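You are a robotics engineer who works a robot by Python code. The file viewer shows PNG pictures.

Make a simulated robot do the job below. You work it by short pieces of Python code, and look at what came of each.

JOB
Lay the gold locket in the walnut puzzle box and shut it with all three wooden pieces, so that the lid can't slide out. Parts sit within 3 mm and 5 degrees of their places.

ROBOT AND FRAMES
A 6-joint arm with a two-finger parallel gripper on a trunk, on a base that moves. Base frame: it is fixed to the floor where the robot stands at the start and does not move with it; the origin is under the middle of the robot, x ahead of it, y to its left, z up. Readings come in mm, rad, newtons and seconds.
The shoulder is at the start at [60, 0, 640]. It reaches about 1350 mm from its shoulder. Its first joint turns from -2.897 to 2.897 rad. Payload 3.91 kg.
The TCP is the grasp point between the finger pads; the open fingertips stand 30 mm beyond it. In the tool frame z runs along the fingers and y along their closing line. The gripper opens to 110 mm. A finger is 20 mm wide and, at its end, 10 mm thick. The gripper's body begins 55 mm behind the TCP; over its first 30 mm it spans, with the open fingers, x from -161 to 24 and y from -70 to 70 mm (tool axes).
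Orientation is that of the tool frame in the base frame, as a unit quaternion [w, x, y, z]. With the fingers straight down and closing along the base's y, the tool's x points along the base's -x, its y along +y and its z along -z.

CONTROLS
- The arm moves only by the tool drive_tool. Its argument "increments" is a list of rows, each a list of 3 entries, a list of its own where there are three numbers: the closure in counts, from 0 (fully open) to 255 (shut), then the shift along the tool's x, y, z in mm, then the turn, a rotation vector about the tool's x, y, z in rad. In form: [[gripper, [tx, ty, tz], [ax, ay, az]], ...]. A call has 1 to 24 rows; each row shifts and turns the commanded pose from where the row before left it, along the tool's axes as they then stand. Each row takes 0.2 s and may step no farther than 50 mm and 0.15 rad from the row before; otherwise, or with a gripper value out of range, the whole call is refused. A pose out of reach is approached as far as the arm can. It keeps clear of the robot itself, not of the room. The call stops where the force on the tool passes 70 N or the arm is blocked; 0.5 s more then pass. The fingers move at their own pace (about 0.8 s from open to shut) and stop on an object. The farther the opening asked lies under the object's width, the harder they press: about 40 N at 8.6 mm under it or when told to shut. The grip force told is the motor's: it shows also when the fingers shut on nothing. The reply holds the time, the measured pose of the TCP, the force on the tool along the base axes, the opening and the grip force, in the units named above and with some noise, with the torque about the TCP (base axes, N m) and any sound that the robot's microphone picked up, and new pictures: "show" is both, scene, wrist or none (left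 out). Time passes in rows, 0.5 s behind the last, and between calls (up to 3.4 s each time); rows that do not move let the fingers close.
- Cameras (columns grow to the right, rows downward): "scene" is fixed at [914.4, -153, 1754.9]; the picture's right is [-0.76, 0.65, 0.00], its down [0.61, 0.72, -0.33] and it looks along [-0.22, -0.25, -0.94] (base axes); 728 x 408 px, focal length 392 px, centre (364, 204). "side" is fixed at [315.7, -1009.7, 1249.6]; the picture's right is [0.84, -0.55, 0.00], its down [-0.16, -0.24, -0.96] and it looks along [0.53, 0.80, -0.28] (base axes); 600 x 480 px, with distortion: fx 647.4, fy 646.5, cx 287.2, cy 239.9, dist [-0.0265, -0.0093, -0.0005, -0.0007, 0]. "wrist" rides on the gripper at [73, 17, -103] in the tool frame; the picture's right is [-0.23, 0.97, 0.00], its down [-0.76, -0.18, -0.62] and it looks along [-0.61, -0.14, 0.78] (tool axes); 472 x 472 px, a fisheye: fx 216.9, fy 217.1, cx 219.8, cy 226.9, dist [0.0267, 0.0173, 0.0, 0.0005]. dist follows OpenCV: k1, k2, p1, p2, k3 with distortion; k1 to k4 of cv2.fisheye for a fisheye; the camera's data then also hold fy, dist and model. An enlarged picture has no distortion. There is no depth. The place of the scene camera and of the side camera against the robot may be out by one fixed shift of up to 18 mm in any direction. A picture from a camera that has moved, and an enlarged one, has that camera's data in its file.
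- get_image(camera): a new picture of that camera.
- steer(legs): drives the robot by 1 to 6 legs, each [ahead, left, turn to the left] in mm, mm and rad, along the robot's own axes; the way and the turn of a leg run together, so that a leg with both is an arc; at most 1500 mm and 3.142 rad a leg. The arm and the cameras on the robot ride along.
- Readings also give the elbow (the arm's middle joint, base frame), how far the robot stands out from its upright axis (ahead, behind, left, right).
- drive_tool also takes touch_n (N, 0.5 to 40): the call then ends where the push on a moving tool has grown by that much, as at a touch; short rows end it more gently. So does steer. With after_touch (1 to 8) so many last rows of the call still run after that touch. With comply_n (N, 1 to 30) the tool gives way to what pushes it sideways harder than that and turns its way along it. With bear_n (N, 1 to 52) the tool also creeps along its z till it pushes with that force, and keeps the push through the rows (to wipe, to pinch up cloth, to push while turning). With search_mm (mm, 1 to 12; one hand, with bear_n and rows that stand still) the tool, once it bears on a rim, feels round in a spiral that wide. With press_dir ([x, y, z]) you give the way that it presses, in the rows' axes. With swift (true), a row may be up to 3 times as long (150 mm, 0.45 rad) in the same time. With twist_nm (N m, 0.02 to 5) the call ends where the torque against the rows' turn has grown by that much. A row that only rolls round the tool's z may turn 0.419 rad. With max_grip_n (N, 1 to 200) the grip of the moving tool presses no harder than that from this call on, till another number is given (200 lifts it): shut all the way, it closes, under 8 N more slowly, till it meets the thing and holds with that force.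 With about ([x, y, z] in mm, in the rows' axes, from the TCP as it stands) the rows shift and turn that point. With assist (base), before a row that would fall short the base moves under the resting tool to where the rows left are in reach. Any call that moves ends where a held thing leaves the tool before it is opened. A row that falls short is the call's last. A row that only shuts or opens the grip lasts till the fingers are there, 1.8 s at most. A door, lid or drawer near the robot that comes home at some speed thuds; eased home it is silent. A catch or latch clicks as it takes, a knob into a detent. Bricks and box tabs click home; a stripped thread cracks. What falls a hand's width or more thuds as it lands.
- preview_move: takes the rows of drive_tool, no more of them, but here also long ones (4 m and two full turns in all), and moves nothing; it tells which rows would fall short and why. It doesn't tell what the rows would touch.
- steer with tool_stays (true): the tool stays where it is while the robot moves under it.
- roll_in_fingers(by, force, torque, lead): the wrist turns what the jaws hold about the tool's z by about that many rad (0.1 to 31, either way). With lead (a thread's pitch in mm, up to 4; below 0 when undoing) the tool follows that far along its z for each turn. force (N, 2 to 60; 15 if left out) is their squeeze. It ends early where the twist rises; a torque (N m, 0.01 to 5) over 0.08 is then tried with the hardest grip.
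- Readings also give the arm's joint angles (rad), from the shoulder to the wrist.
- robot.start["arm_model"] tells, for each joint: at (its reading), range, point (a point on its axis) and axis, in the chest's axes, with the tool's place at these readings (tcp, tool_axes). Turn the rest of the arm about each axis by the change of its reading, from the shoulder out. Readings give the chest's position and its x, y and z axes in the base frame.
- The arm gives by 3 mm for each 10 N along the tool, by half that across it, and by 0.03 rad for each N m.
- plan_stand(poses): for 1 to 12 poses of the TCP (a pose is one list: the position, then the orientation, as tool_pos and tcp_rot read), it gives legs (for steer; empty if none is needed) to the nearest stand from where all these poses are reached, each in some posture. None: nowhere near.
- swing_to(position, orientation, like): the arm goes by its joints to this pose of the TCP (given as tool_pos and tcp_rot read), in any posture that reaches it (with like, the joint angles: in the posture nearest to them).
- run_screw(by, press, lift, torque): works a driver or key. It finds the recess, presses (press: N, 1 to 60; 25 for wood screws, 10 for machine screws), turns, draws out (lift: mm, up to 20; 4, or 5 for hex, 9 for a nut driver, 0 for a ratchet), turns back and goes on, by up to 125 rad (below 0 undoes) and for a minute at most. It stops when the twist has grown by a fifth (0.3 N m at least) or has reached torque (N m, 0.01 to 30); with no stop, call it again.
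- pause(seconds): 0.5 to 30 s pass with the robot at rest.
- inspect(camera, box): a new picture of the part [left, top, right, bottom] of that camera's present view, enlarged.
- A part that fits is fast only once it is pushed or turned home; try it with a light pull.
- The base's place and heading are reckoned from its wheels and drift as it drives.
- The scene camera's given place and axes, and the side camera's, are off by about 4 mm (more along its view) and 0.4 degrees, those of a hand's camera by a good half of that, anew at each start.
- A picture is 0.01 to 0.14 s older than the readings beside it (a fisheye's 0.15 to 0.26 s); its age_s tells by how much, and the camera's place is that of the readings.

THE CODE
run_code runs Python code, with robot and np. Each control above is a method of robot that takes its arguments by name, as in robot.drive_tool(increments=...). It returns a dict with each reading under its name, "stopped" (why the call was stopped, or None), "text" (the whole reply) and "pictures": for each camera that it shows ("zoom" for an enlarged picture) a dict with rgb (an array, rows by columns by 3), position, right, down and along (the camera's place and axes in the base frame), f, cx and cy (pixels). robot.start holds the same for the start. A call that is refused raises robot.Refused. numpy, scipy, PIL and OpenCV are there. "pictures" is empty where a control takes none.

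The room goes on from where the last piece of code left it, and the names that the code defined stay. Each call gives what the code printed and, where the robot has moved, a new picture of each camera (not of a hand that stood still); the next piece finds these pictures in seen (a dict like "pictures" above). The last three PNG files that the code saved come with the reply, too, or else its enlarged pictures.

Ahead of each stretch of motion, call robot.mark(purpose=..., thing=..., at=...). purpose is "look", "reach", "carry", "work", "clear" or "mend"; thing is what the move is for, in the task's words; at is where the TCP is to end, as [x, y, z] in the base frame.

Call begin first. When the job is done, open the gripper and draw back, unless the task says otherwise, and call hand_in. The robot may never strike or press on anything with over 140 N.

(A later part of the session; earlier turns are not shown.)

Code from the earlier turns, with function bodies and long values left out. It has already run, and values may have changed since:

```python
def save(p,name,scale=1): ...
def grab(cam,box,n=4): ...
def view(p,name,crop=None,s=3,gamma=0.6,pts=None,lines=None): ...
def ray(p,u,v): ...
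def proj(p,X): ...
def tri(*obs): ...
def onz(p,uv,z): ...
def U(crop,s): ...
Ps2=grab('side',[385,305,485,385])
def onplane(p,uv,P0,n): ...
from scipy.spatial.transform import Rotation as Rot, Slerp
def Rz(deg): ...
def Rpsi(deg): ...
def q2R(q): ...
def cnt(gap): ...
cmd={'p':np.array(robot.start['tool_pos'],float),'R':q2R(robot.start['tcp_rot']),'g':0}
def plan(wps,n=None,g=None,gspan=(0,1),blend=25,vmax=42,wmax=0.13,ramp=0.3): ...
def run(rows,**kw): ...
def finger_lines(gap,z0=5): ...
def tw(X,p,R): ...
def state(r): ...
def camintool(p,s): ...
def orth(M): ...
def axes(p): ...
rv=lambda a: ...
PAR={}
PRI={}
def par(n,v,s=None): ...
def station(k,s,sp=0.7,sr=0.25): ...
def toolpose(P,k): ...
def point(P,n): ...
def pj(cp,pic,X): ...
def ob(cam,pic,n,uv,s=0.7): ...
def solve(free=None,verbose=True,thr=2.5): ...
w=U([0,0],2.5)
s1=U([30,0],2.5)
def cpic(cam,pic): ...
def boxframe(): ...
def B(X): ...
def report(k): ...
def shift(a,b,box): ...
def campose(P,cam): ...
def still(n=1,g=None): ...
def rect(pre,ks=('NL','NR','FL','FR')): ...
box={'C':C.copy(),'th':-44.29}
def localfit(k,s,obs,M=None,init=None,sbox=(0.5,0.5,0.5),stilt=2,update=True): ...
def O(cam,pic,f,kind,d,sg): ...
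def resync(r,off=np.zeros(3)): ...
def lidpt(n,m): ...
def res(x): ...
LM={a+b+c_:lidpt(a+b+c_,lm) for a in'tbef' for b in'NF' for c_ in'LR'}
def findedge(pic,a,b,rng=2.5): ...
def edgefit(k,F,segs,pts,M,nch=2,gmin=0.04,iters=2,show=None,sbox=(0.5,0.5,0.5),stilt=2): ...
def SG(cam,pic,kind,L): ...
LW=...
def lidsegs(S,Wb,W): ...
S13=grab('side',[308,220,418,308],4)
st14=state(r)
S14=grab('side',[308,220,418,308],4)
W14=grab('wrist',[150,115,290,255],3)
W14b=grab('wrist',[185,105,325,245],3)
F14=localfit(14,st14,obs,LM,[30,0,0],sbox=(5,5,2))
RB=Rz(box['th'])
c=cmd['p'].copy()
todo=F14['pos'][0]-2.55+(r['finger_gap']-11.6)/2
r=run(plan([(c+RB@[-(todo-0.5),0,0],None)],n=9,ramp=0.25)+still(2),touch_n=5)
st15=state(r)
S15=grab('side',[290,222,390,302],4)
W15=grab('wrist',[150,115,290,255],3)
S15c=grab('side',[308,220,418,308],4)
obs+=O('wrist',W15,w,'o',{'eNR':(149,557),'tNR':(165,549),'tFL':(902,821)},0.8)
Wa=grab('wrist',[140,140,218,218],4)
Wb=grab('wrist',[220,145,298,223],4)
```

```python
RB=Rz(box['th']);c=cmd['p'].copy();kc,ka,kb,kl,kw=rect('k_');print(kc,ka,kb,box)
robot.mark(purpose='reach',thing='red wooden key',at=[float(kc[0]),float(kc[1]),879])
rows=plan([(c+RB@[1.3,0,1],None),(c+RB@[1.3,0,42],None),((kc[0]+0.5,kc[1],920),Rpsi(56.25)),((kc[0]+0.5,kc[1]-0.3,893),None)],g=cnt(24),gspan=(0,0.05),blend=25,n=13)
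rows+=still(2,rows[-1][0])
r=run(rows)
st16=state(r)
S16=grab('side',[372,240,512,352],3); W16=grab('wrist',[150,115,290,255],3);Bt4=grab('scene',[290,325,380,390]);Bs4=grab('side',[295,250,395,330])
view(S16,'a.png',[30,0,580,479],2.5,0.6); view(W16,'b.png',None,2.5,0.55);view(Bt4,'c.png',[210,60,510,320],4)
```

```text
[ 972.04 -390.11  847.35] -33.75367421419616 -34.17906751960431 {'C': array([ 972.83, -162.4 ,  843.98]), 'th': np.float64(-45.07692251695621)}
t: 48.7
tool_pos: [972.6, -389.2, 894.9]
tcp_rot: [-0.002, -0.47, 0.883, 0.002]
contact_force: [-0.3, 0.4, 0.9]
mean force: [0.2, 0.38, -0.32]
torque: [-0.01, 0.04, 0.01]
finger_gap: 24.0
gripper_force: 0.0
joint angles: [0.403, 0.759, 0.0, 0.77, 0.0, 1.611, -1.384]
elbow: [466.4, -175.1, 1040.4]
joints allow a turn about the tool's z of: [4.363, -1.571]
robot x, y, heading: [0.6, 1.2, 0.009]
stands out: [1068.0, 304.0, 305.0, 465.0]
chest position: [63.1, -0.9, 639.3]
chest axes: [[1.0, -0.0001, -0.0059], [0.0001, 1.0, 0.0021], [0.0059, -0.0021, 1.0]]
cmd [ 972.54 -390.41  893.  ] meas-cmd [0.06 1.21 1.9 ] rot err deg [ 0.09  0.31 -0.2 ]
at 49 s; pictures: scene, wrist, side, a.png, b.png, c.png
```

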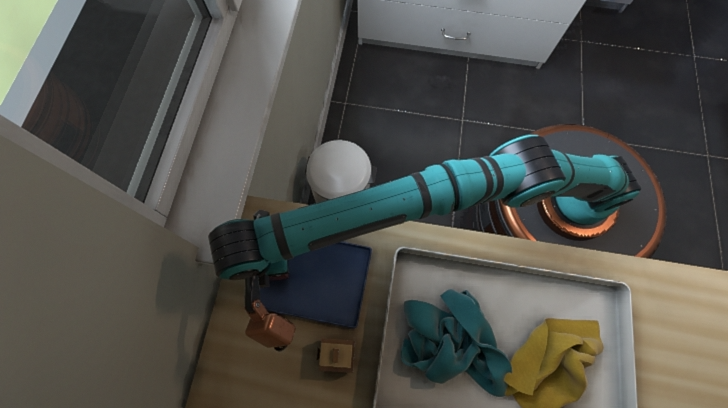

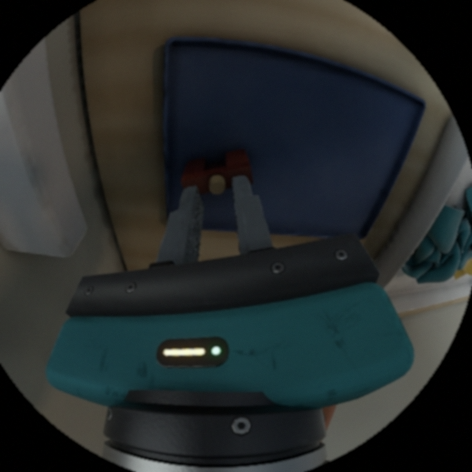

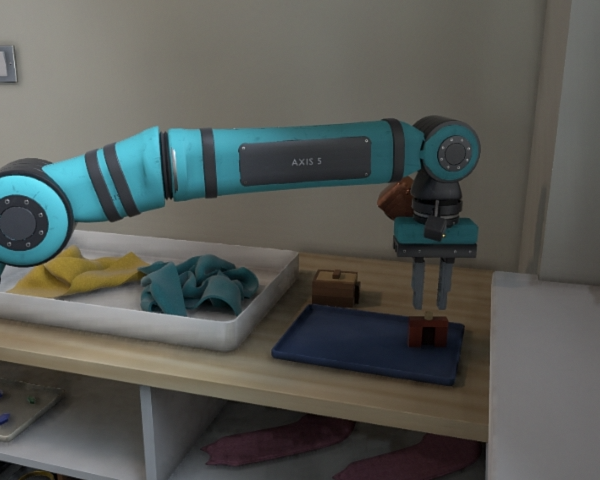

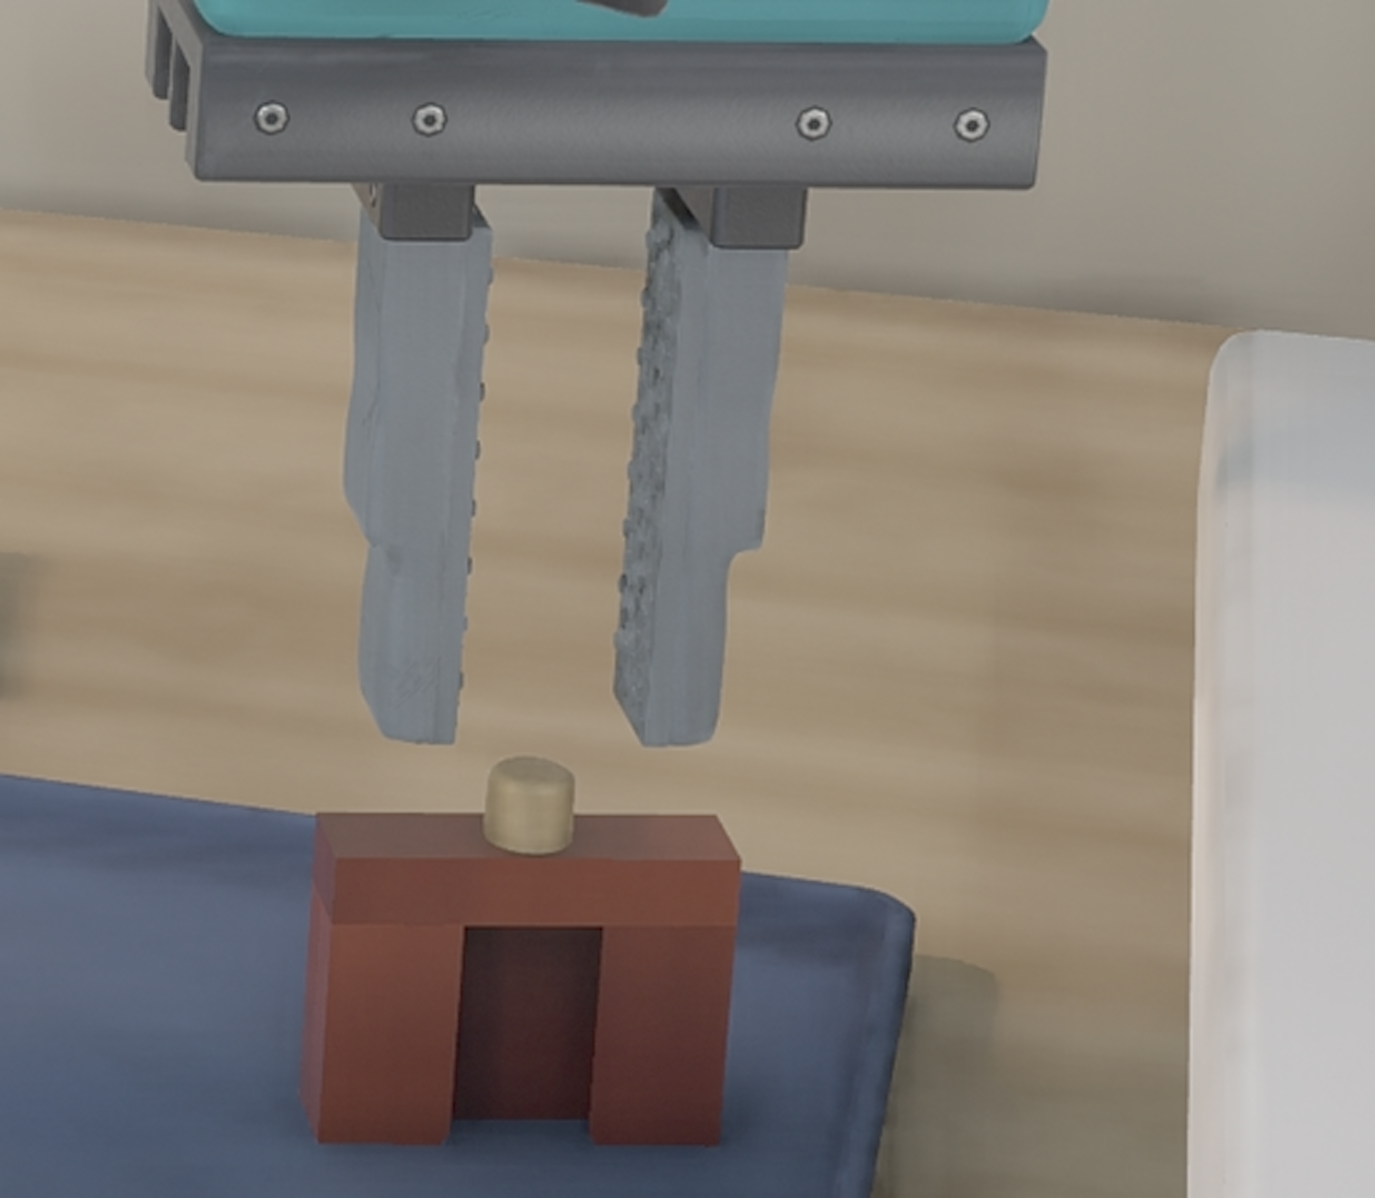

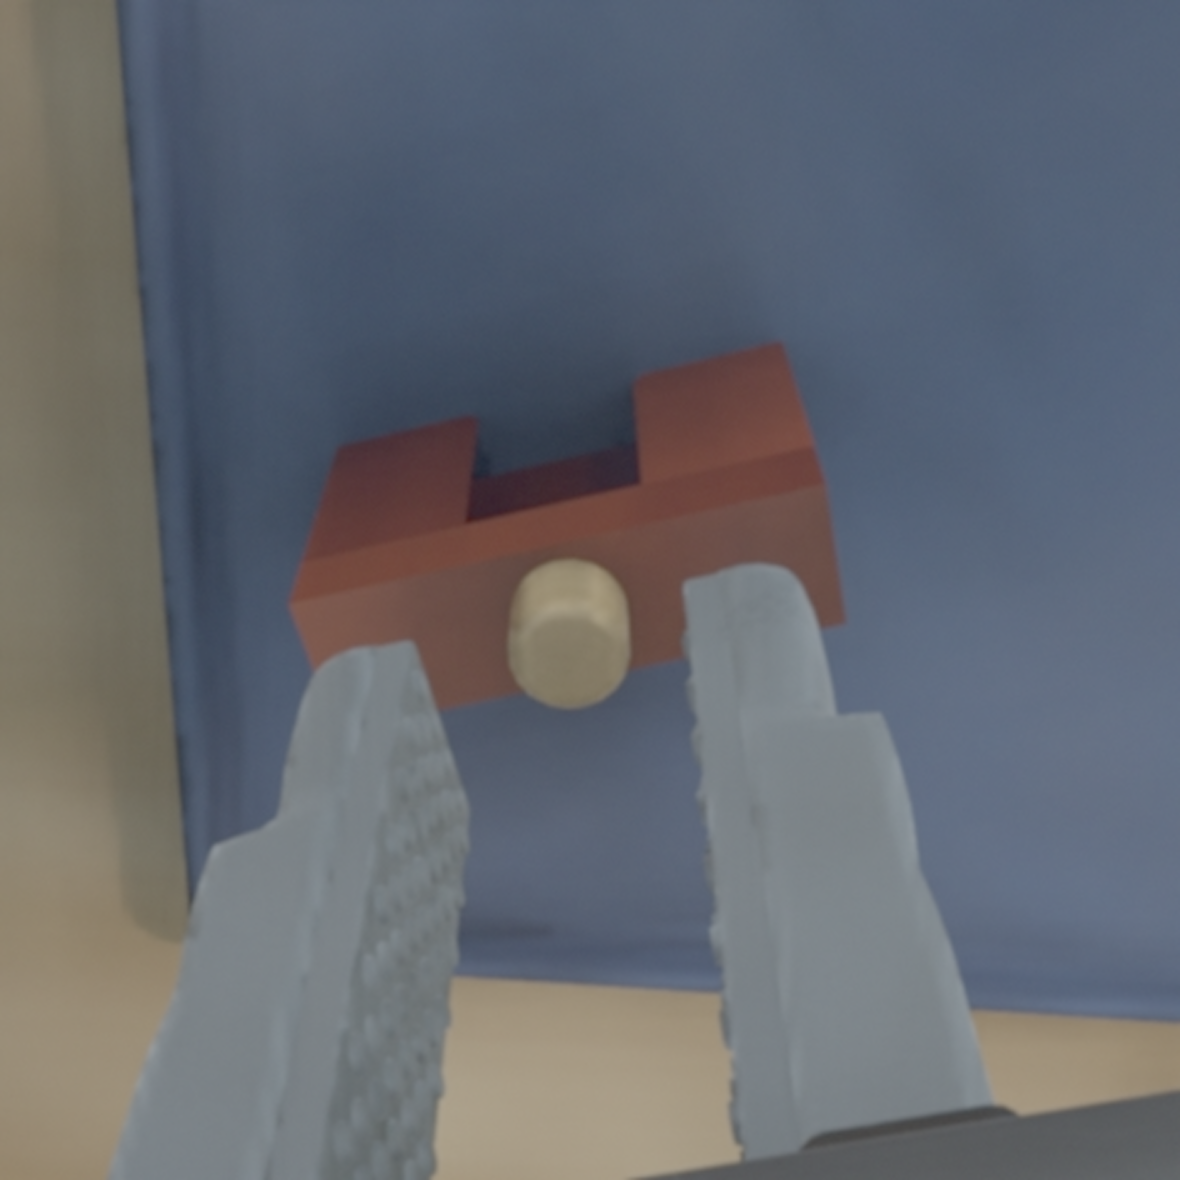

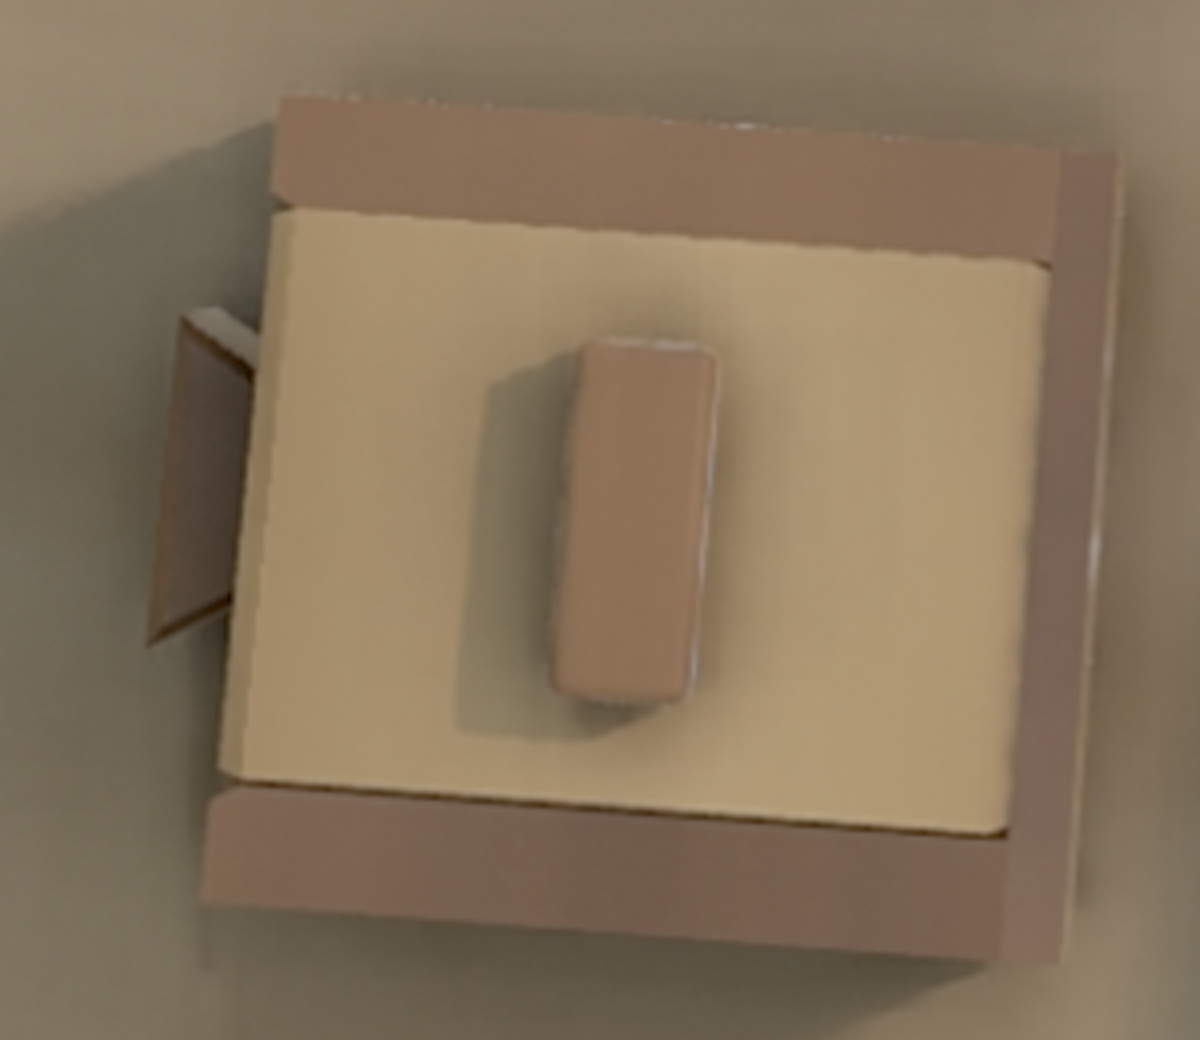

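```python
for k in range(10,16): PAR.pop('st%d'%k,None);PRI.pop('st%d'%k,None)
station(16,st16,0.8)
for j,q in {2:(271.5,117.5),1:(429.5,119.5),-1:(814.5,123.5),-2:(972,125.5)}.items(): ob('side',S16,('screw',16,1,j),s1(*q),0.4)
ob('side',S16,('pad',16,1,1),s1(455,744),1);ob('side',S16,('pad',16,1,-1),s1(644,746),1)
ob(16,W16,('pad',16,1,-1),w(415,639),1.5);ob(16,W16,('pad',16,1,1),w(682,580),1.5)
for n,q in {'k_NL':(825,483),'k_NR':(289,604),'k_FL':(847,623),'k_bNL':(783,342),'k_knob':(569,657)}.items(): ob(16,W16,n,w(*q),1.0)
SD=solve();print(boxframe());print(rect('k_'))
p,R,g=toolpose(PAR,16);kc=rect('k_')[0];print('key top - tip',kc-(p+R@[0,0,30]),PAR['k_knob']-(p+R@[0,0,30]),'tool yaw',np.degrees(np.arctan2(-R[1,1],-R[0,1])),'tilt',np.degrees(Rot.from_matrix(R@cmd['R'].T).as_rotvec()))
RK=Rz(rect('k_')[1]+90)  # x away from slot face
q=cpic('side',Ps2);uk=U([110,20],4)
for uv in[(457,441),(768,443),(426,900),(734,903),(404,929),(752,932),(1025,933),(131,927)]: print(uv,(onplane(q,uk(*uv),PAR['k_NL'],RK[:,0])-kc)@RK)
print('slot back',(onz(q,uk(580,873),PAR['k_bNL'][2])-kc)@RK)
q=cpic('scene',Bt4);ut=U([210,60],4);zt=boxframe()[0][2]
def rr(d):
    Q={k:onz(q,ut(*x),zt) for k,x in d.items()};a=Q['NR']-Q['NL']+Q['FR']-Q['FL'];b=Q['FL']-Q['NL']+Q['FR']-Q['NR']
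    return np.mean(list(Q.values()),0),np.degrees(np.arctan2(a[1],a[0])),np.degrees(np.arctan2(b[1],b[0]))-90
print(rr({'NL':(1118,153),'NR':(281,95),'FL':(1058,963),'FR':(200,902)}),rr({'NL':(1054,149),'NR':(214,101),'FL':(1000,958),'FR':(142,906)}))
```

```text
cost 63.499382966066456 n 475 189
  big side ('pad', 5, 1, 1) [-3.09 -0.97]
(array([ 977.04, -165.82,  843.99]), np.float64(-44.28018631091557), np.float64(-44.31467999196122), np.float64(71.99776722227875), np.float64(63.84186446658956))
(array([ 972.07, -389.99,  847.39]), np.float64(-33.76617646275693), np.float64(-34.11509680169159), np.float64(56.07913249364286), np.float64(15.603860988048595))
key top - tip [ -0.23  -0.44 -17.2 ] [-0.42 -0.74 -7.15] tool yaw -33.935570752134645 tilt [ 0.12  0.36 -0.19]
(457, 441) [ -7.83   9.64 -10.09]
(768, 443) [ -7.83  -9.63 -10.13]
(426, 900) [ -7.83   9.64 -41.4 ]
(734, 903) [ -7.83  -9.63 -41.51]
(404, 929) [ -7.83  10.9  -43.4 ]
(752, 932) [ -7.83 -10.89 -43.5 ]
(1025, 933) [ -7.83 -27.97 -43.49]
(131, 927) [ -7.83  27.99 -43.35]
slot back [  0.02  -1.69 -43.33]
(array([ 973.02, -162.36,  843.99]), np.float64(-44.84703612447712), np.float64(-45.151588472845376)) (array([ 976.97, -165.78,  843.99]), np.float64(-44.24418087111455), np.float64(-44.47787213184539))
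at 49 s; pictures: none, as the robot has not moved
```

```python
c=cmd['p'].copy()
rows=plan([(c+[-0.3,-0.6,-16.2],None)],n=4,g=cnt(19))
rows+=still(1,rows[-1][0])+still(1,255)
r=run(rows,max_grip_n=18)
st17=state(r)
S17=grab('side',[372,254,502,358],3); W17=grab('wrist',[150,115,290,255],3)
view(S17,'a.png',[30,0,580,479],2.5,0.6); view(W17,'b.png',None,2.5,0.55)
```

```text
t: 50.5
tool_pos: [972.2, -390.1, 878.5]
tcp_rot: [-0.001, -0.471, 0.882, 0.001]
contact_force: [0.0, -0.2, -0.1]
mean force: [0.06, -0.34, -0.1]
torque: [0.0, -0.01, 0.0]
finger_gap: 10.5
gripper_force: 16.9
joint angles: [0.405, 0.75, 0.0, 0.817, 0.0, 1.571, -1.384]
elbow: [462.2, -173.3, 1043.4]
joints allow a turn about the tool's z of: [4.363, -1.571]
robot x, y, heading: [0.6, 1.2, 0.009]
stands out: [1067.0, 304.0, 305.0, 465.0]
chest position: [63.1, -0.9, 639.3]
chest axes: [[1.0, 0.0, -0.0058], [0.0, 1.0, 0.0021], [0.0058, -0.0021, 1.0]]
cmd [ 972.24 -391.01  876.8 ] meas-cmd [-0.04  0.91  1.7 ] rot err deg [ 0.05  0.16 -0.04]
at 51 s; pictures: scene, wrist, side, a.png, b.png
```

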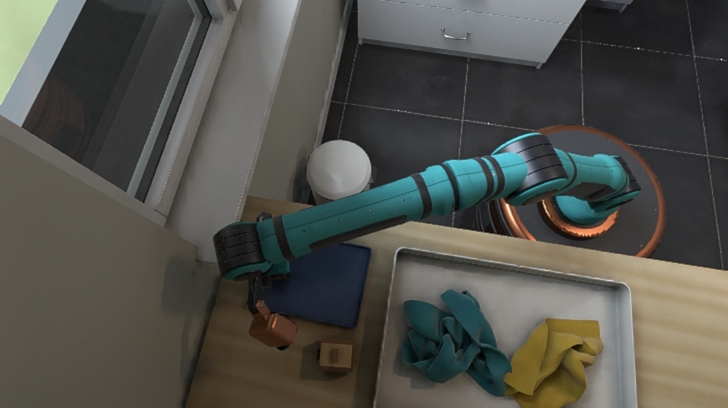

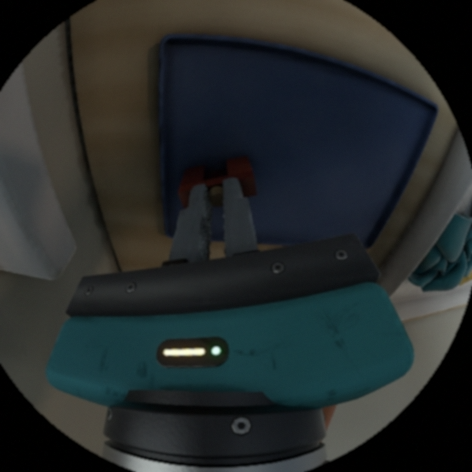

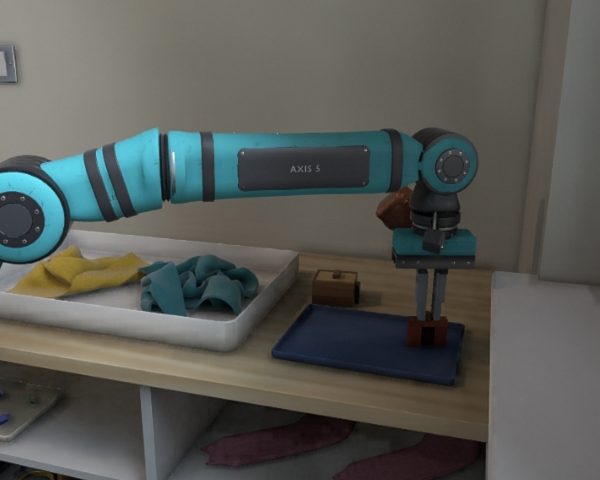

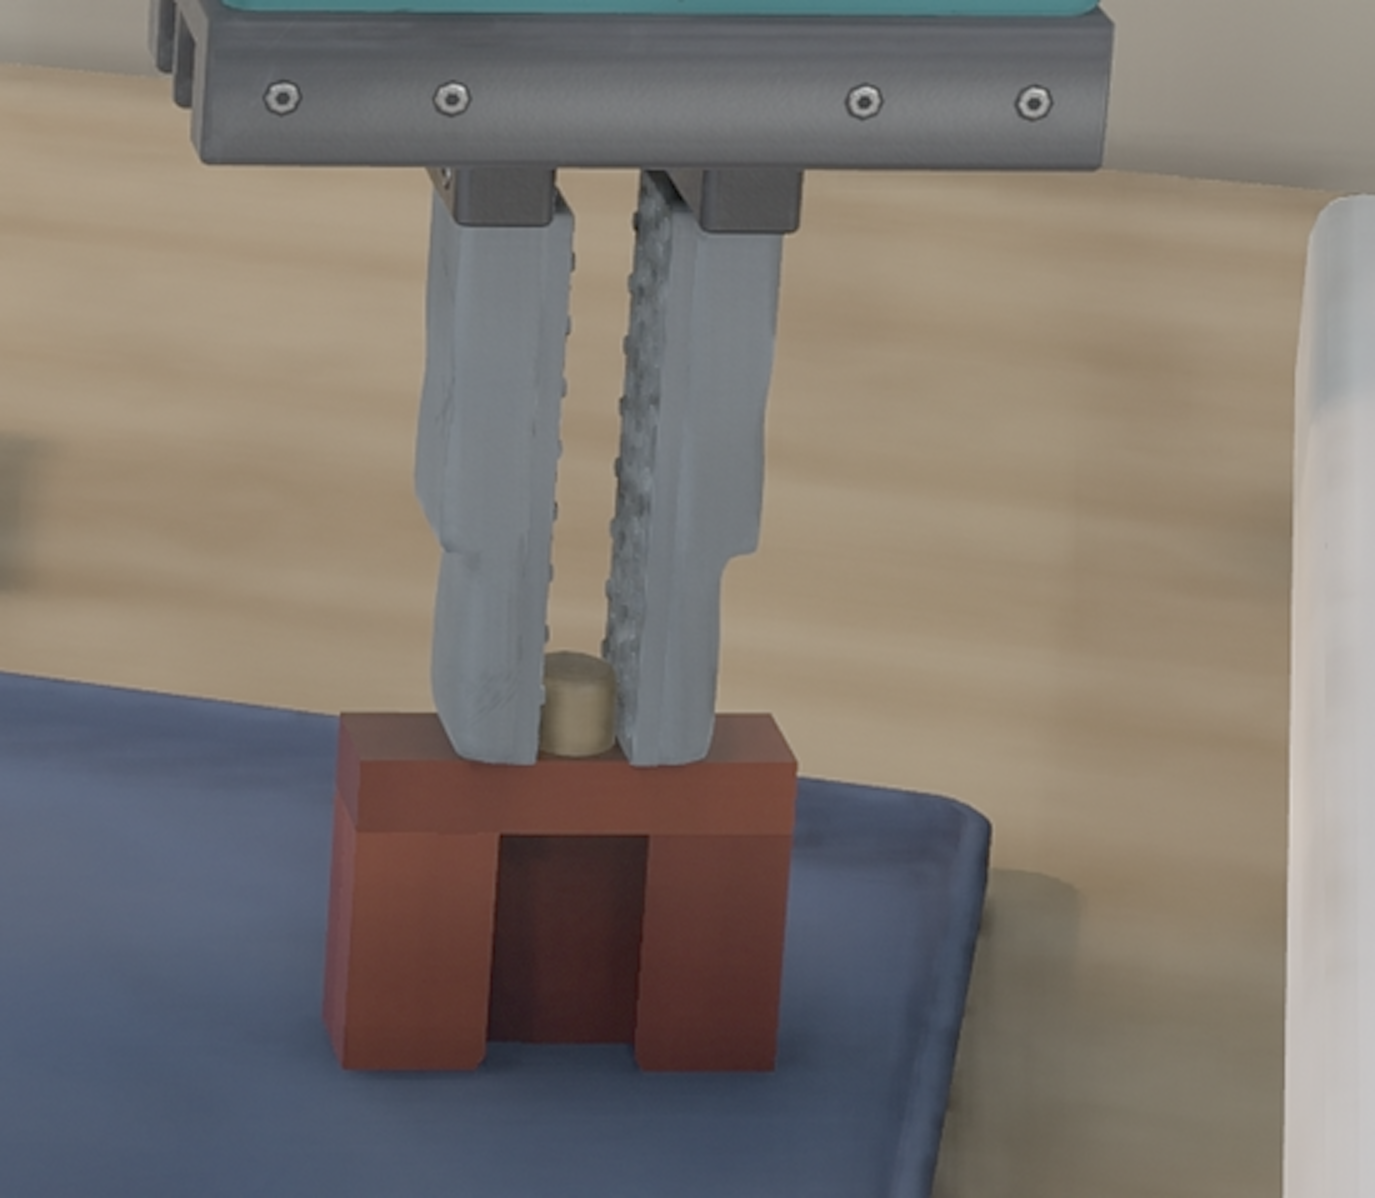

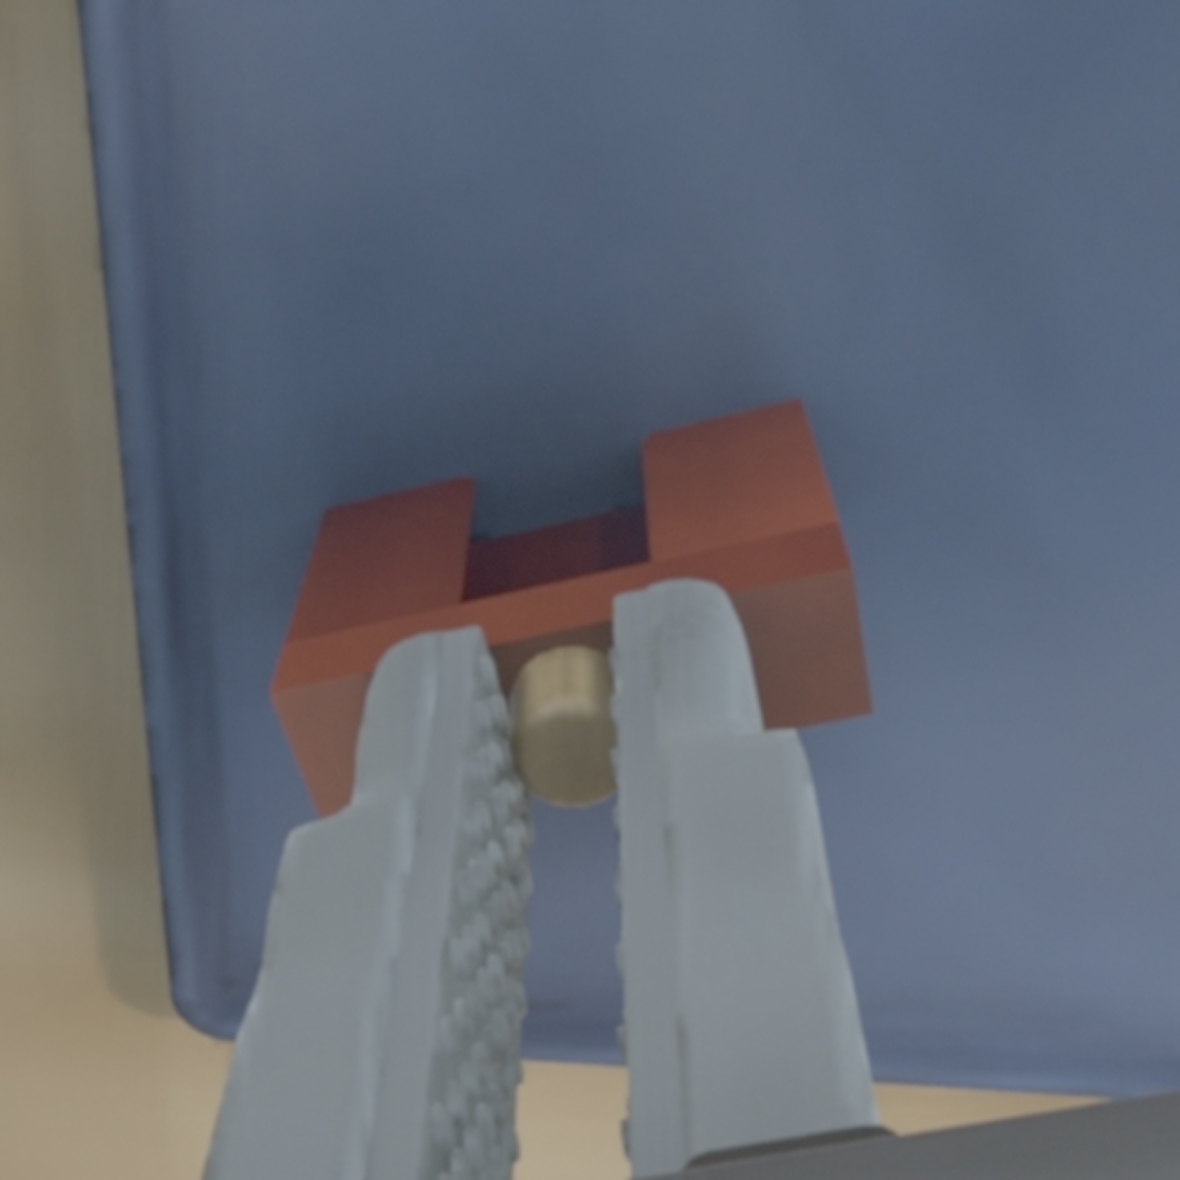

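```python
box['C']=np.array([973.0,-162.4,843.99]);box['th']=-44.97;RB=Rz(box['th']);c=cmd['p'].copy()
tgt=box['C']+RB@[44.8,0,0];tgt[2]=920.5
robot.mark(purpose='carry',thing='red wooden key',at=[float(tgt[0]),float(tgt[1]),875])
rows=plan([(c+[0,2,55],None),(tgt+[0,-1,17],Rpsi(-44.95)),(tgt,None)],blend=35,n=22,ramp=0.22)+still(2)
print(max(np.linalg.norm(x[2]) for x in rows),robot.preview_move(increments=rows)['text'])
r=run(rows)
st18=state(r)
S18=grab('side',[275,192,425,312],3);S18z=grab('side',[300,232,400,312],4); W18=grab('wrist',[140,75,300,235],3)
view(S18,'a.png',[130,0,480,200],2.5,0.6);view(S18z,'b.png',[30,0,580,479],2.5,0.6); view(W18,'c.png',None,2.5,0.55)
```

```text
0.11199208893600783 every row is in reach
t: 55.4
tool_pos: [1005.0, -192.6, 923.0]
tcp_rot: [-0.001, 0.381, 0.925, 0.001]
contact_force: [-0.6, -0.2, -0.7]
mean force: [-0.15, -0.06, -0.69]
torque: [0.0, -0.04, 0.02]
finger_gap: 10.5
gripper_force: 16.6
joint angles: [0.202, 0.689, 0.0, 0.843, 0.002, 1.606, 0.581]
elbow: [463.3, -81.3, 1067.6]
joints allow a turn about the tool's z of: [2.269, -3.491]
robot x, y, heading: [0.6, 1.2, 0.009]
stands out: [1163.0, 304.0, 305.0, 305.0]
chest position: [63.2, -0.3, 639.3]
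chest axes: [[1.0, 0.0, -0.0059], [0.0, 1.0, 0.001], [0.0059, -0.001, 1.0]]
cmd [1004.69 -194.06  920.5 ] meas-cmd [0.31 1.46 2.5 ] rot err deg [0.15 0.06 0.18]
at 55 s; pictures: scene, wrist, side, a.png, b.png, c.png
```

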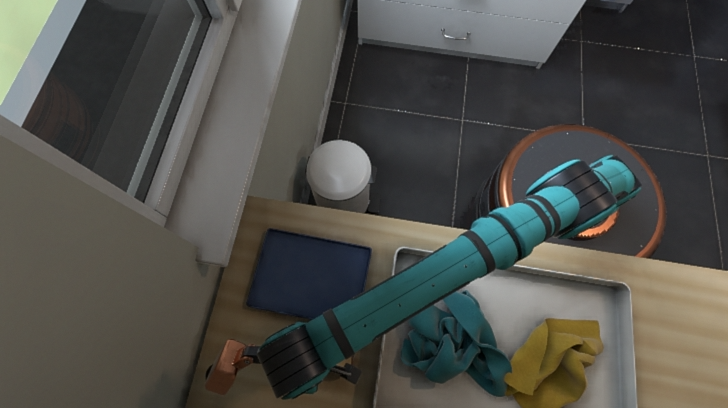

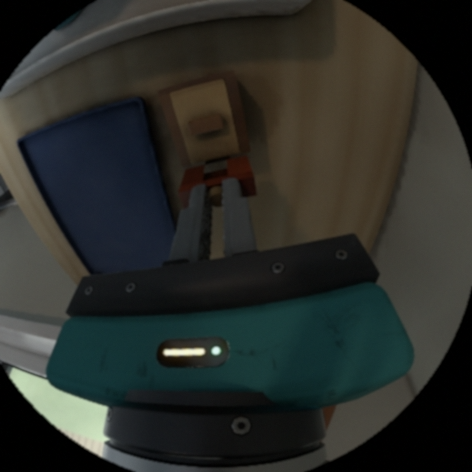

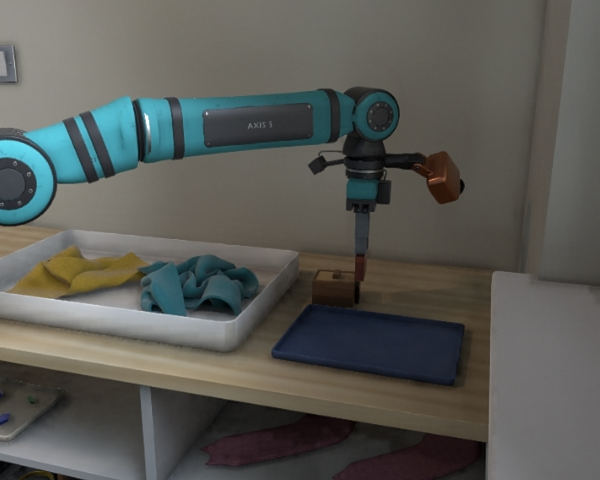

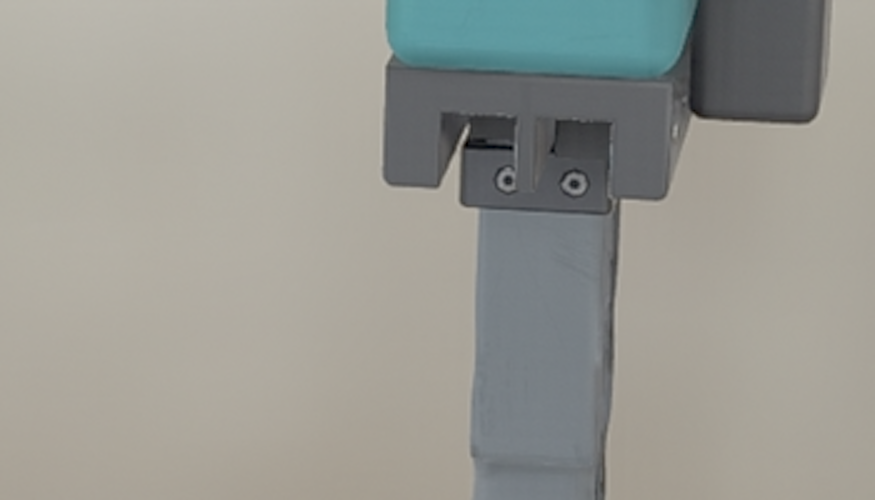

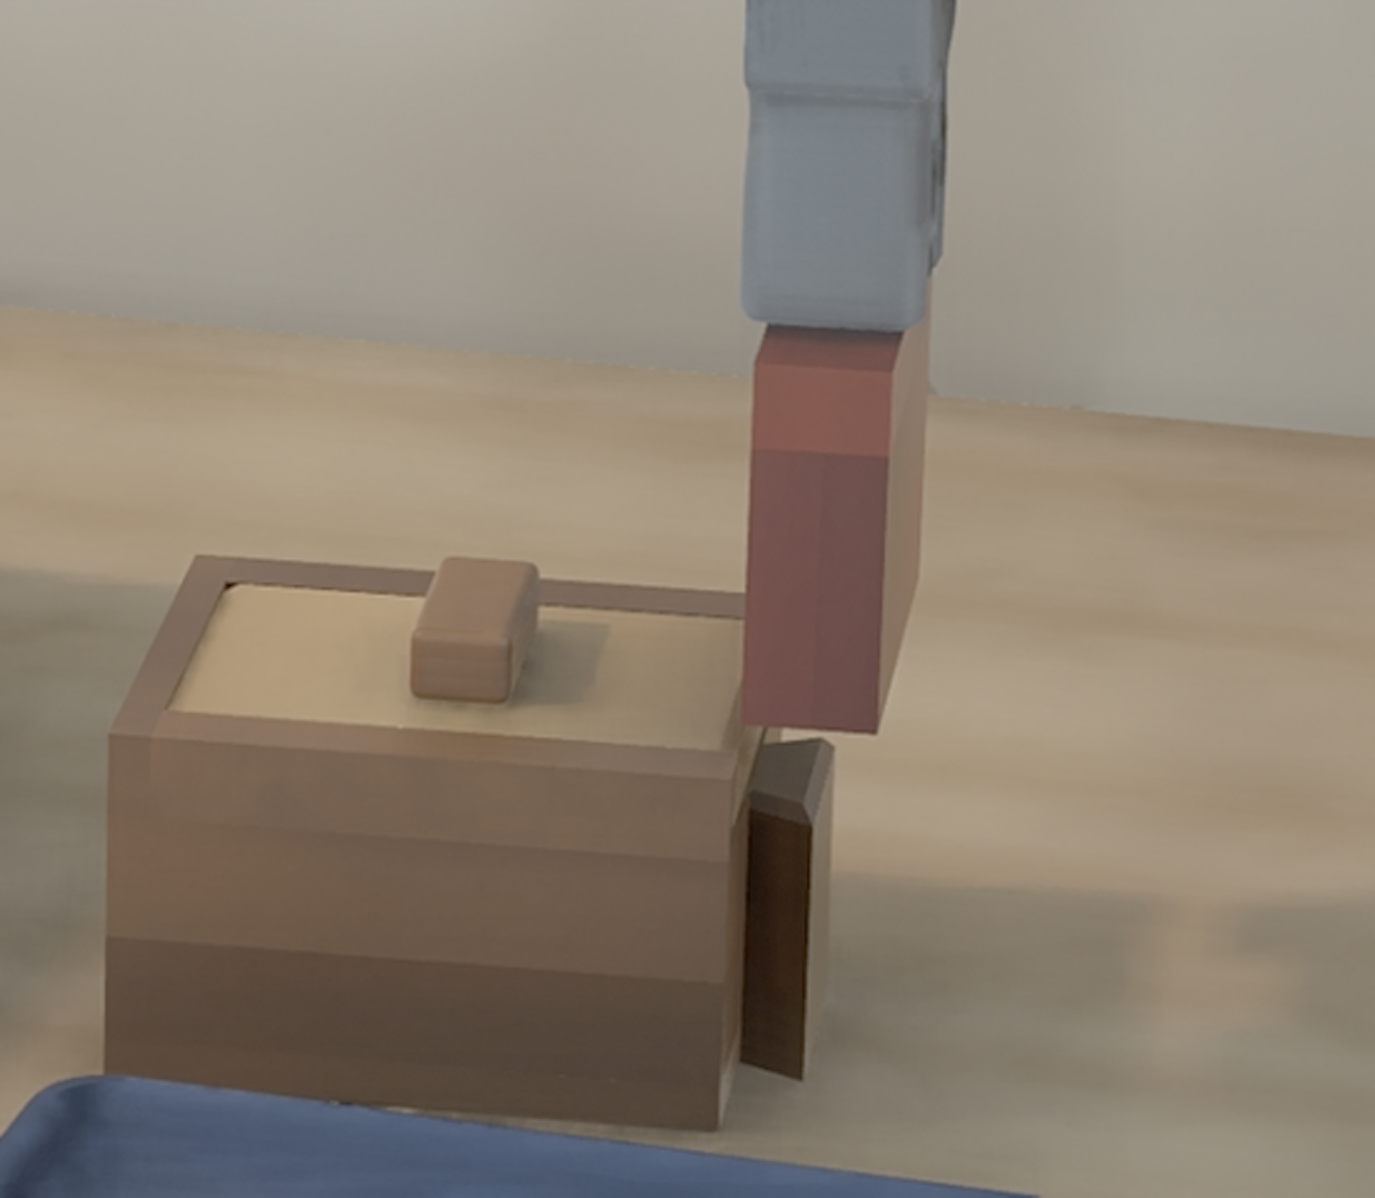

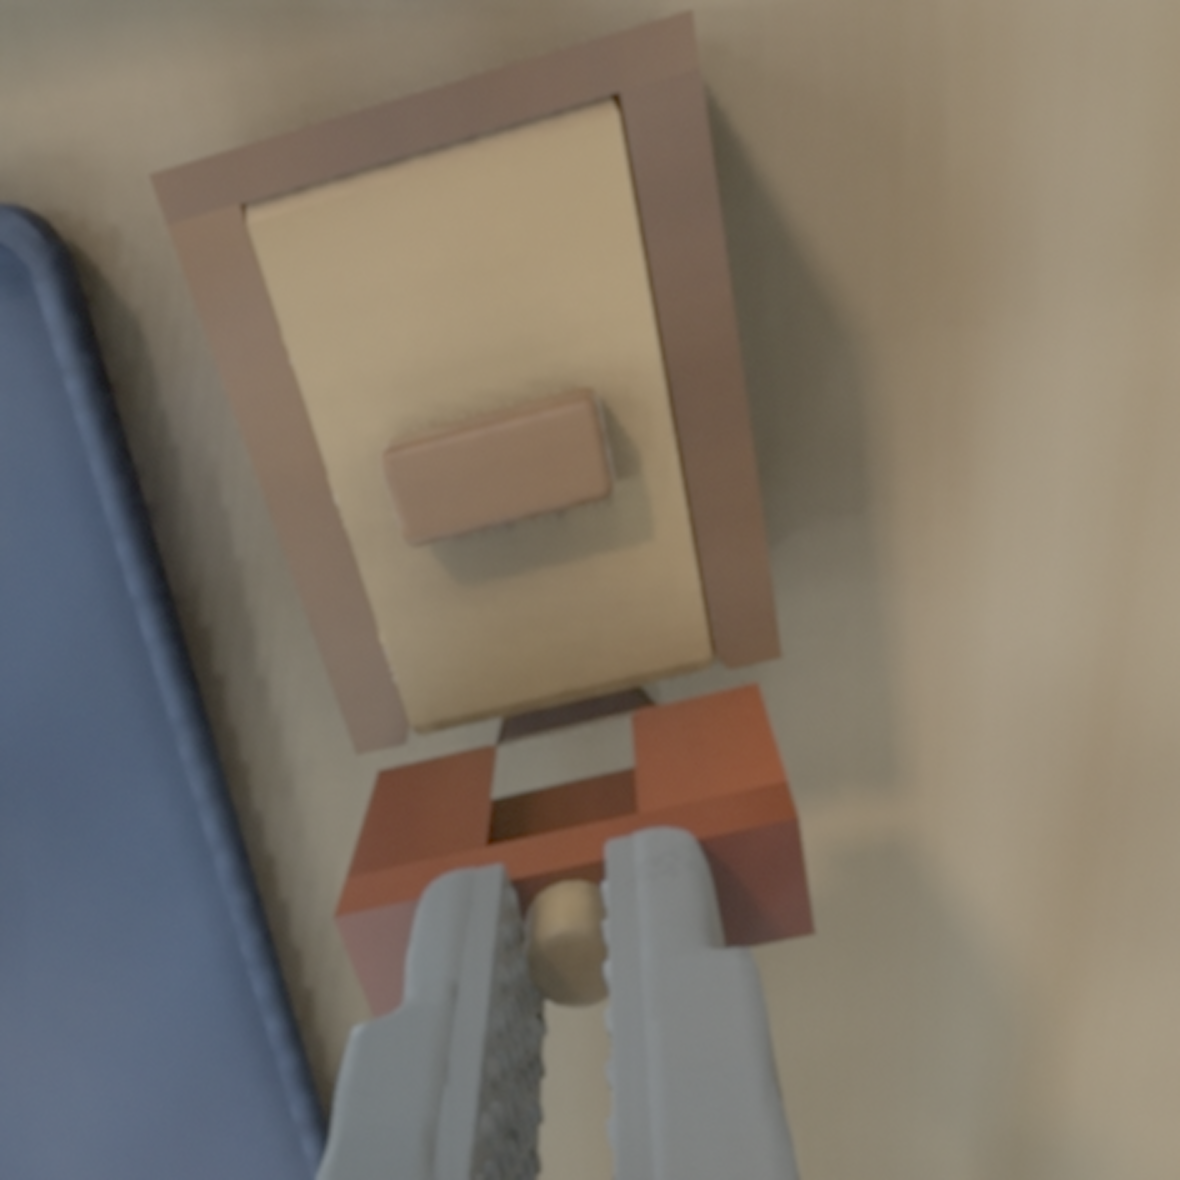

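```python
KM={a+b+c_:np.array([0 if c_=='L' else 15.6,-28.03 if b=='N' else 28.03,{'t':43.3,'m':33.2,'b':0}[a]]) for a in'tmb' for b in'NF' for c_ in'LR'}
KM.update(sN=np.array([0,-9.63,33.2]),sF=np.array([0,9.63,33.2]),qN=np.array([0,-9.63,2]),qF=np.array([0,9.63,2]))
obs=O('side',S18z,s1,'b',{'NL':(109,734),'NR':(729,780),'FL':(195,554),'bNR':(718,1131),'iFL':(224,582),'tenN':(812,825),'tenF':(835,745)},0.6)
obs+=O('side',S18z,s1,'o',{'tNL':(755,361),'tNR':(892,370),'bNL':(743,725),'bNR':(877,735),'mNL':(752,448),'mNR':(888,457),'bFR':(919,578)},0.6)
obs+=O('wrist',W18,w,'b',{'NL':(150,177),'FL':(692,11),'FR':(781,657),'NR':(358,753),'iNL':(241,205),'iFL':(619,94)},0.8)
KW={'bNL':(379,772),'bFL':(758,683),'tNL':(335,917),'tFL':(797,818),'tFR':(815,932),'sN':(487,845),'sF':(637,813)}
obs+=O('wrist',W18,w,'o',KW,0.8)
F18=localfit(18,st18,obs,KM,[37,0,4],sbox=(0.3,0.3,0.2))
def keysegs(S,W):
    s=SG('side',S,'b',[('FL','FR',0.03,0.38),('FL','FR',0.62,0.9),('NL','NR'),('NL','FL'),('NL','bNL'),('NR','bNR',0.5,0.95)])
    s+=SG('side',S,'o',[('tNL','bNL',0.05,0.6),('tNR','bNR'),('tFR','bFR',0.2,0.9),('bNL','bNR'),('bNR','bFR'),('mNL','mNR'),('tNL','tNR')])
    s+=SG('wrist',W,'b',[('NL','FL'),('NL','NR'),('FL','FR'),('FR','NR',0.02,0.11),('NR','FR',0.02,0.11)])
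    s+=SG('wrist',W,'o',[('bNL','bFL',0.02,0.28),('bFL','bNL',0.02,0.28),('bNL','tNL'),('bFL','tFL'),('tFL','tFR'),('tNL','tNR',0.1,0.8),('sN','sF'),('sN','qN'),('sF','qF')])
    return s
F18=edgefit(18,F18,keysegs(S18z,W18),obs,KM,sbox=(0.3,0.3,0.2))
```

```text
cost 11.599802826691015 tool d [-0.74 -0.48  0.18 -0.32  0.07 -0.11] box d [-0.02  0.24  0.03] 
part in box [36.79 -0.35  5.2 ] [0.12 0.21 0.13] rot [-0.66  0.03  0.03] [0.17 0.19 0.19]
tip in box [44.    0.09 49.19] true-cmd (box axes) [-1.    0.38  2.68] part in tool [ 7.23 -0.27 73.99]
  big edge side o bNL bNR 3.2
  big edge side o bNL bNR 2.7
  big edge wrist o sF qF 2.7
edges 53 of 54 cost 27.84841171461428 box [ 972.98 -162.12  843.99] -44.98360181980131 
part in box [36.72 -0.35  5.34] [0.05 0.12 0.12] rot [-0.45  0.06  0.05] [0.17 0.1  0.09]
tip in box [44.13  0.   48.86] true-cmd [-0.9   0.26  2.35] part in tool [ 7.45 -0.21 73.52]
at 55 s; pictures: none, as the robot has not moved
```

```python
RB=Rz(box['th']);c=cmd['p'].copy()
Rn=Rot.from_rotvec(RB[:,0]*np.radians(0.42)).as_matrix()@cmd['R']
r=run(plan([(c+RB@[0,-0.2,-6.5],Rn),(c+RB@[-0.4,-0.2,-13.8],None)],n=5,blend=1,ramp=0.2)+still(2),touch_n=3)
st19=state(r)
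S19=grab('side',[300,232,400,312],4); W19=grab('wrist',[140,75,300,235],3)
view(S19,'b.png',[30,0,580,479],2.5,0.6); view(W19,'c.png',None,2.5,0.55)
```

```text
t: 57.0
tool_pos: [1004.1, -192.6, 909.6]
tcp_rot: [0.004, 0.382, 0.924, 0.004]
contact_force: [0.0, -0.3, -0.5]
mean force: [0.32, 0.37, -0.24]
torque: [0.02, 0.0, 0.04]
finger_gap: 10.5
gripper_force: 16.7
joint angles: [0.202, 0.679, 0.0, 0.887, 0.007, 1.562, 0.581]
elbow: [462.0, -84.1, 1071.8]
joints allow a turn about the tool's z of: [2.269, -3.491]
robot x, y, heading: [0.6, 1.2, 0.009]
stands out: [1161.0, 304.0, 305.0, 305.0]
chest position: [63.2, -0.3, 639.3]
chest axes: [[1.0, 0.0, -0.0059], [0.0, 1.0, 0.001], [0.0059, -0.001, 1.0]]
cmd [1004.27 -193.92  906.7 ] meas-cmd [-0.17  1.32  2.9 ] rot err deg [-0.05 -0.3   0.03]
at 57 s; pictures: scene, wrist, side, b.png, c.png
```

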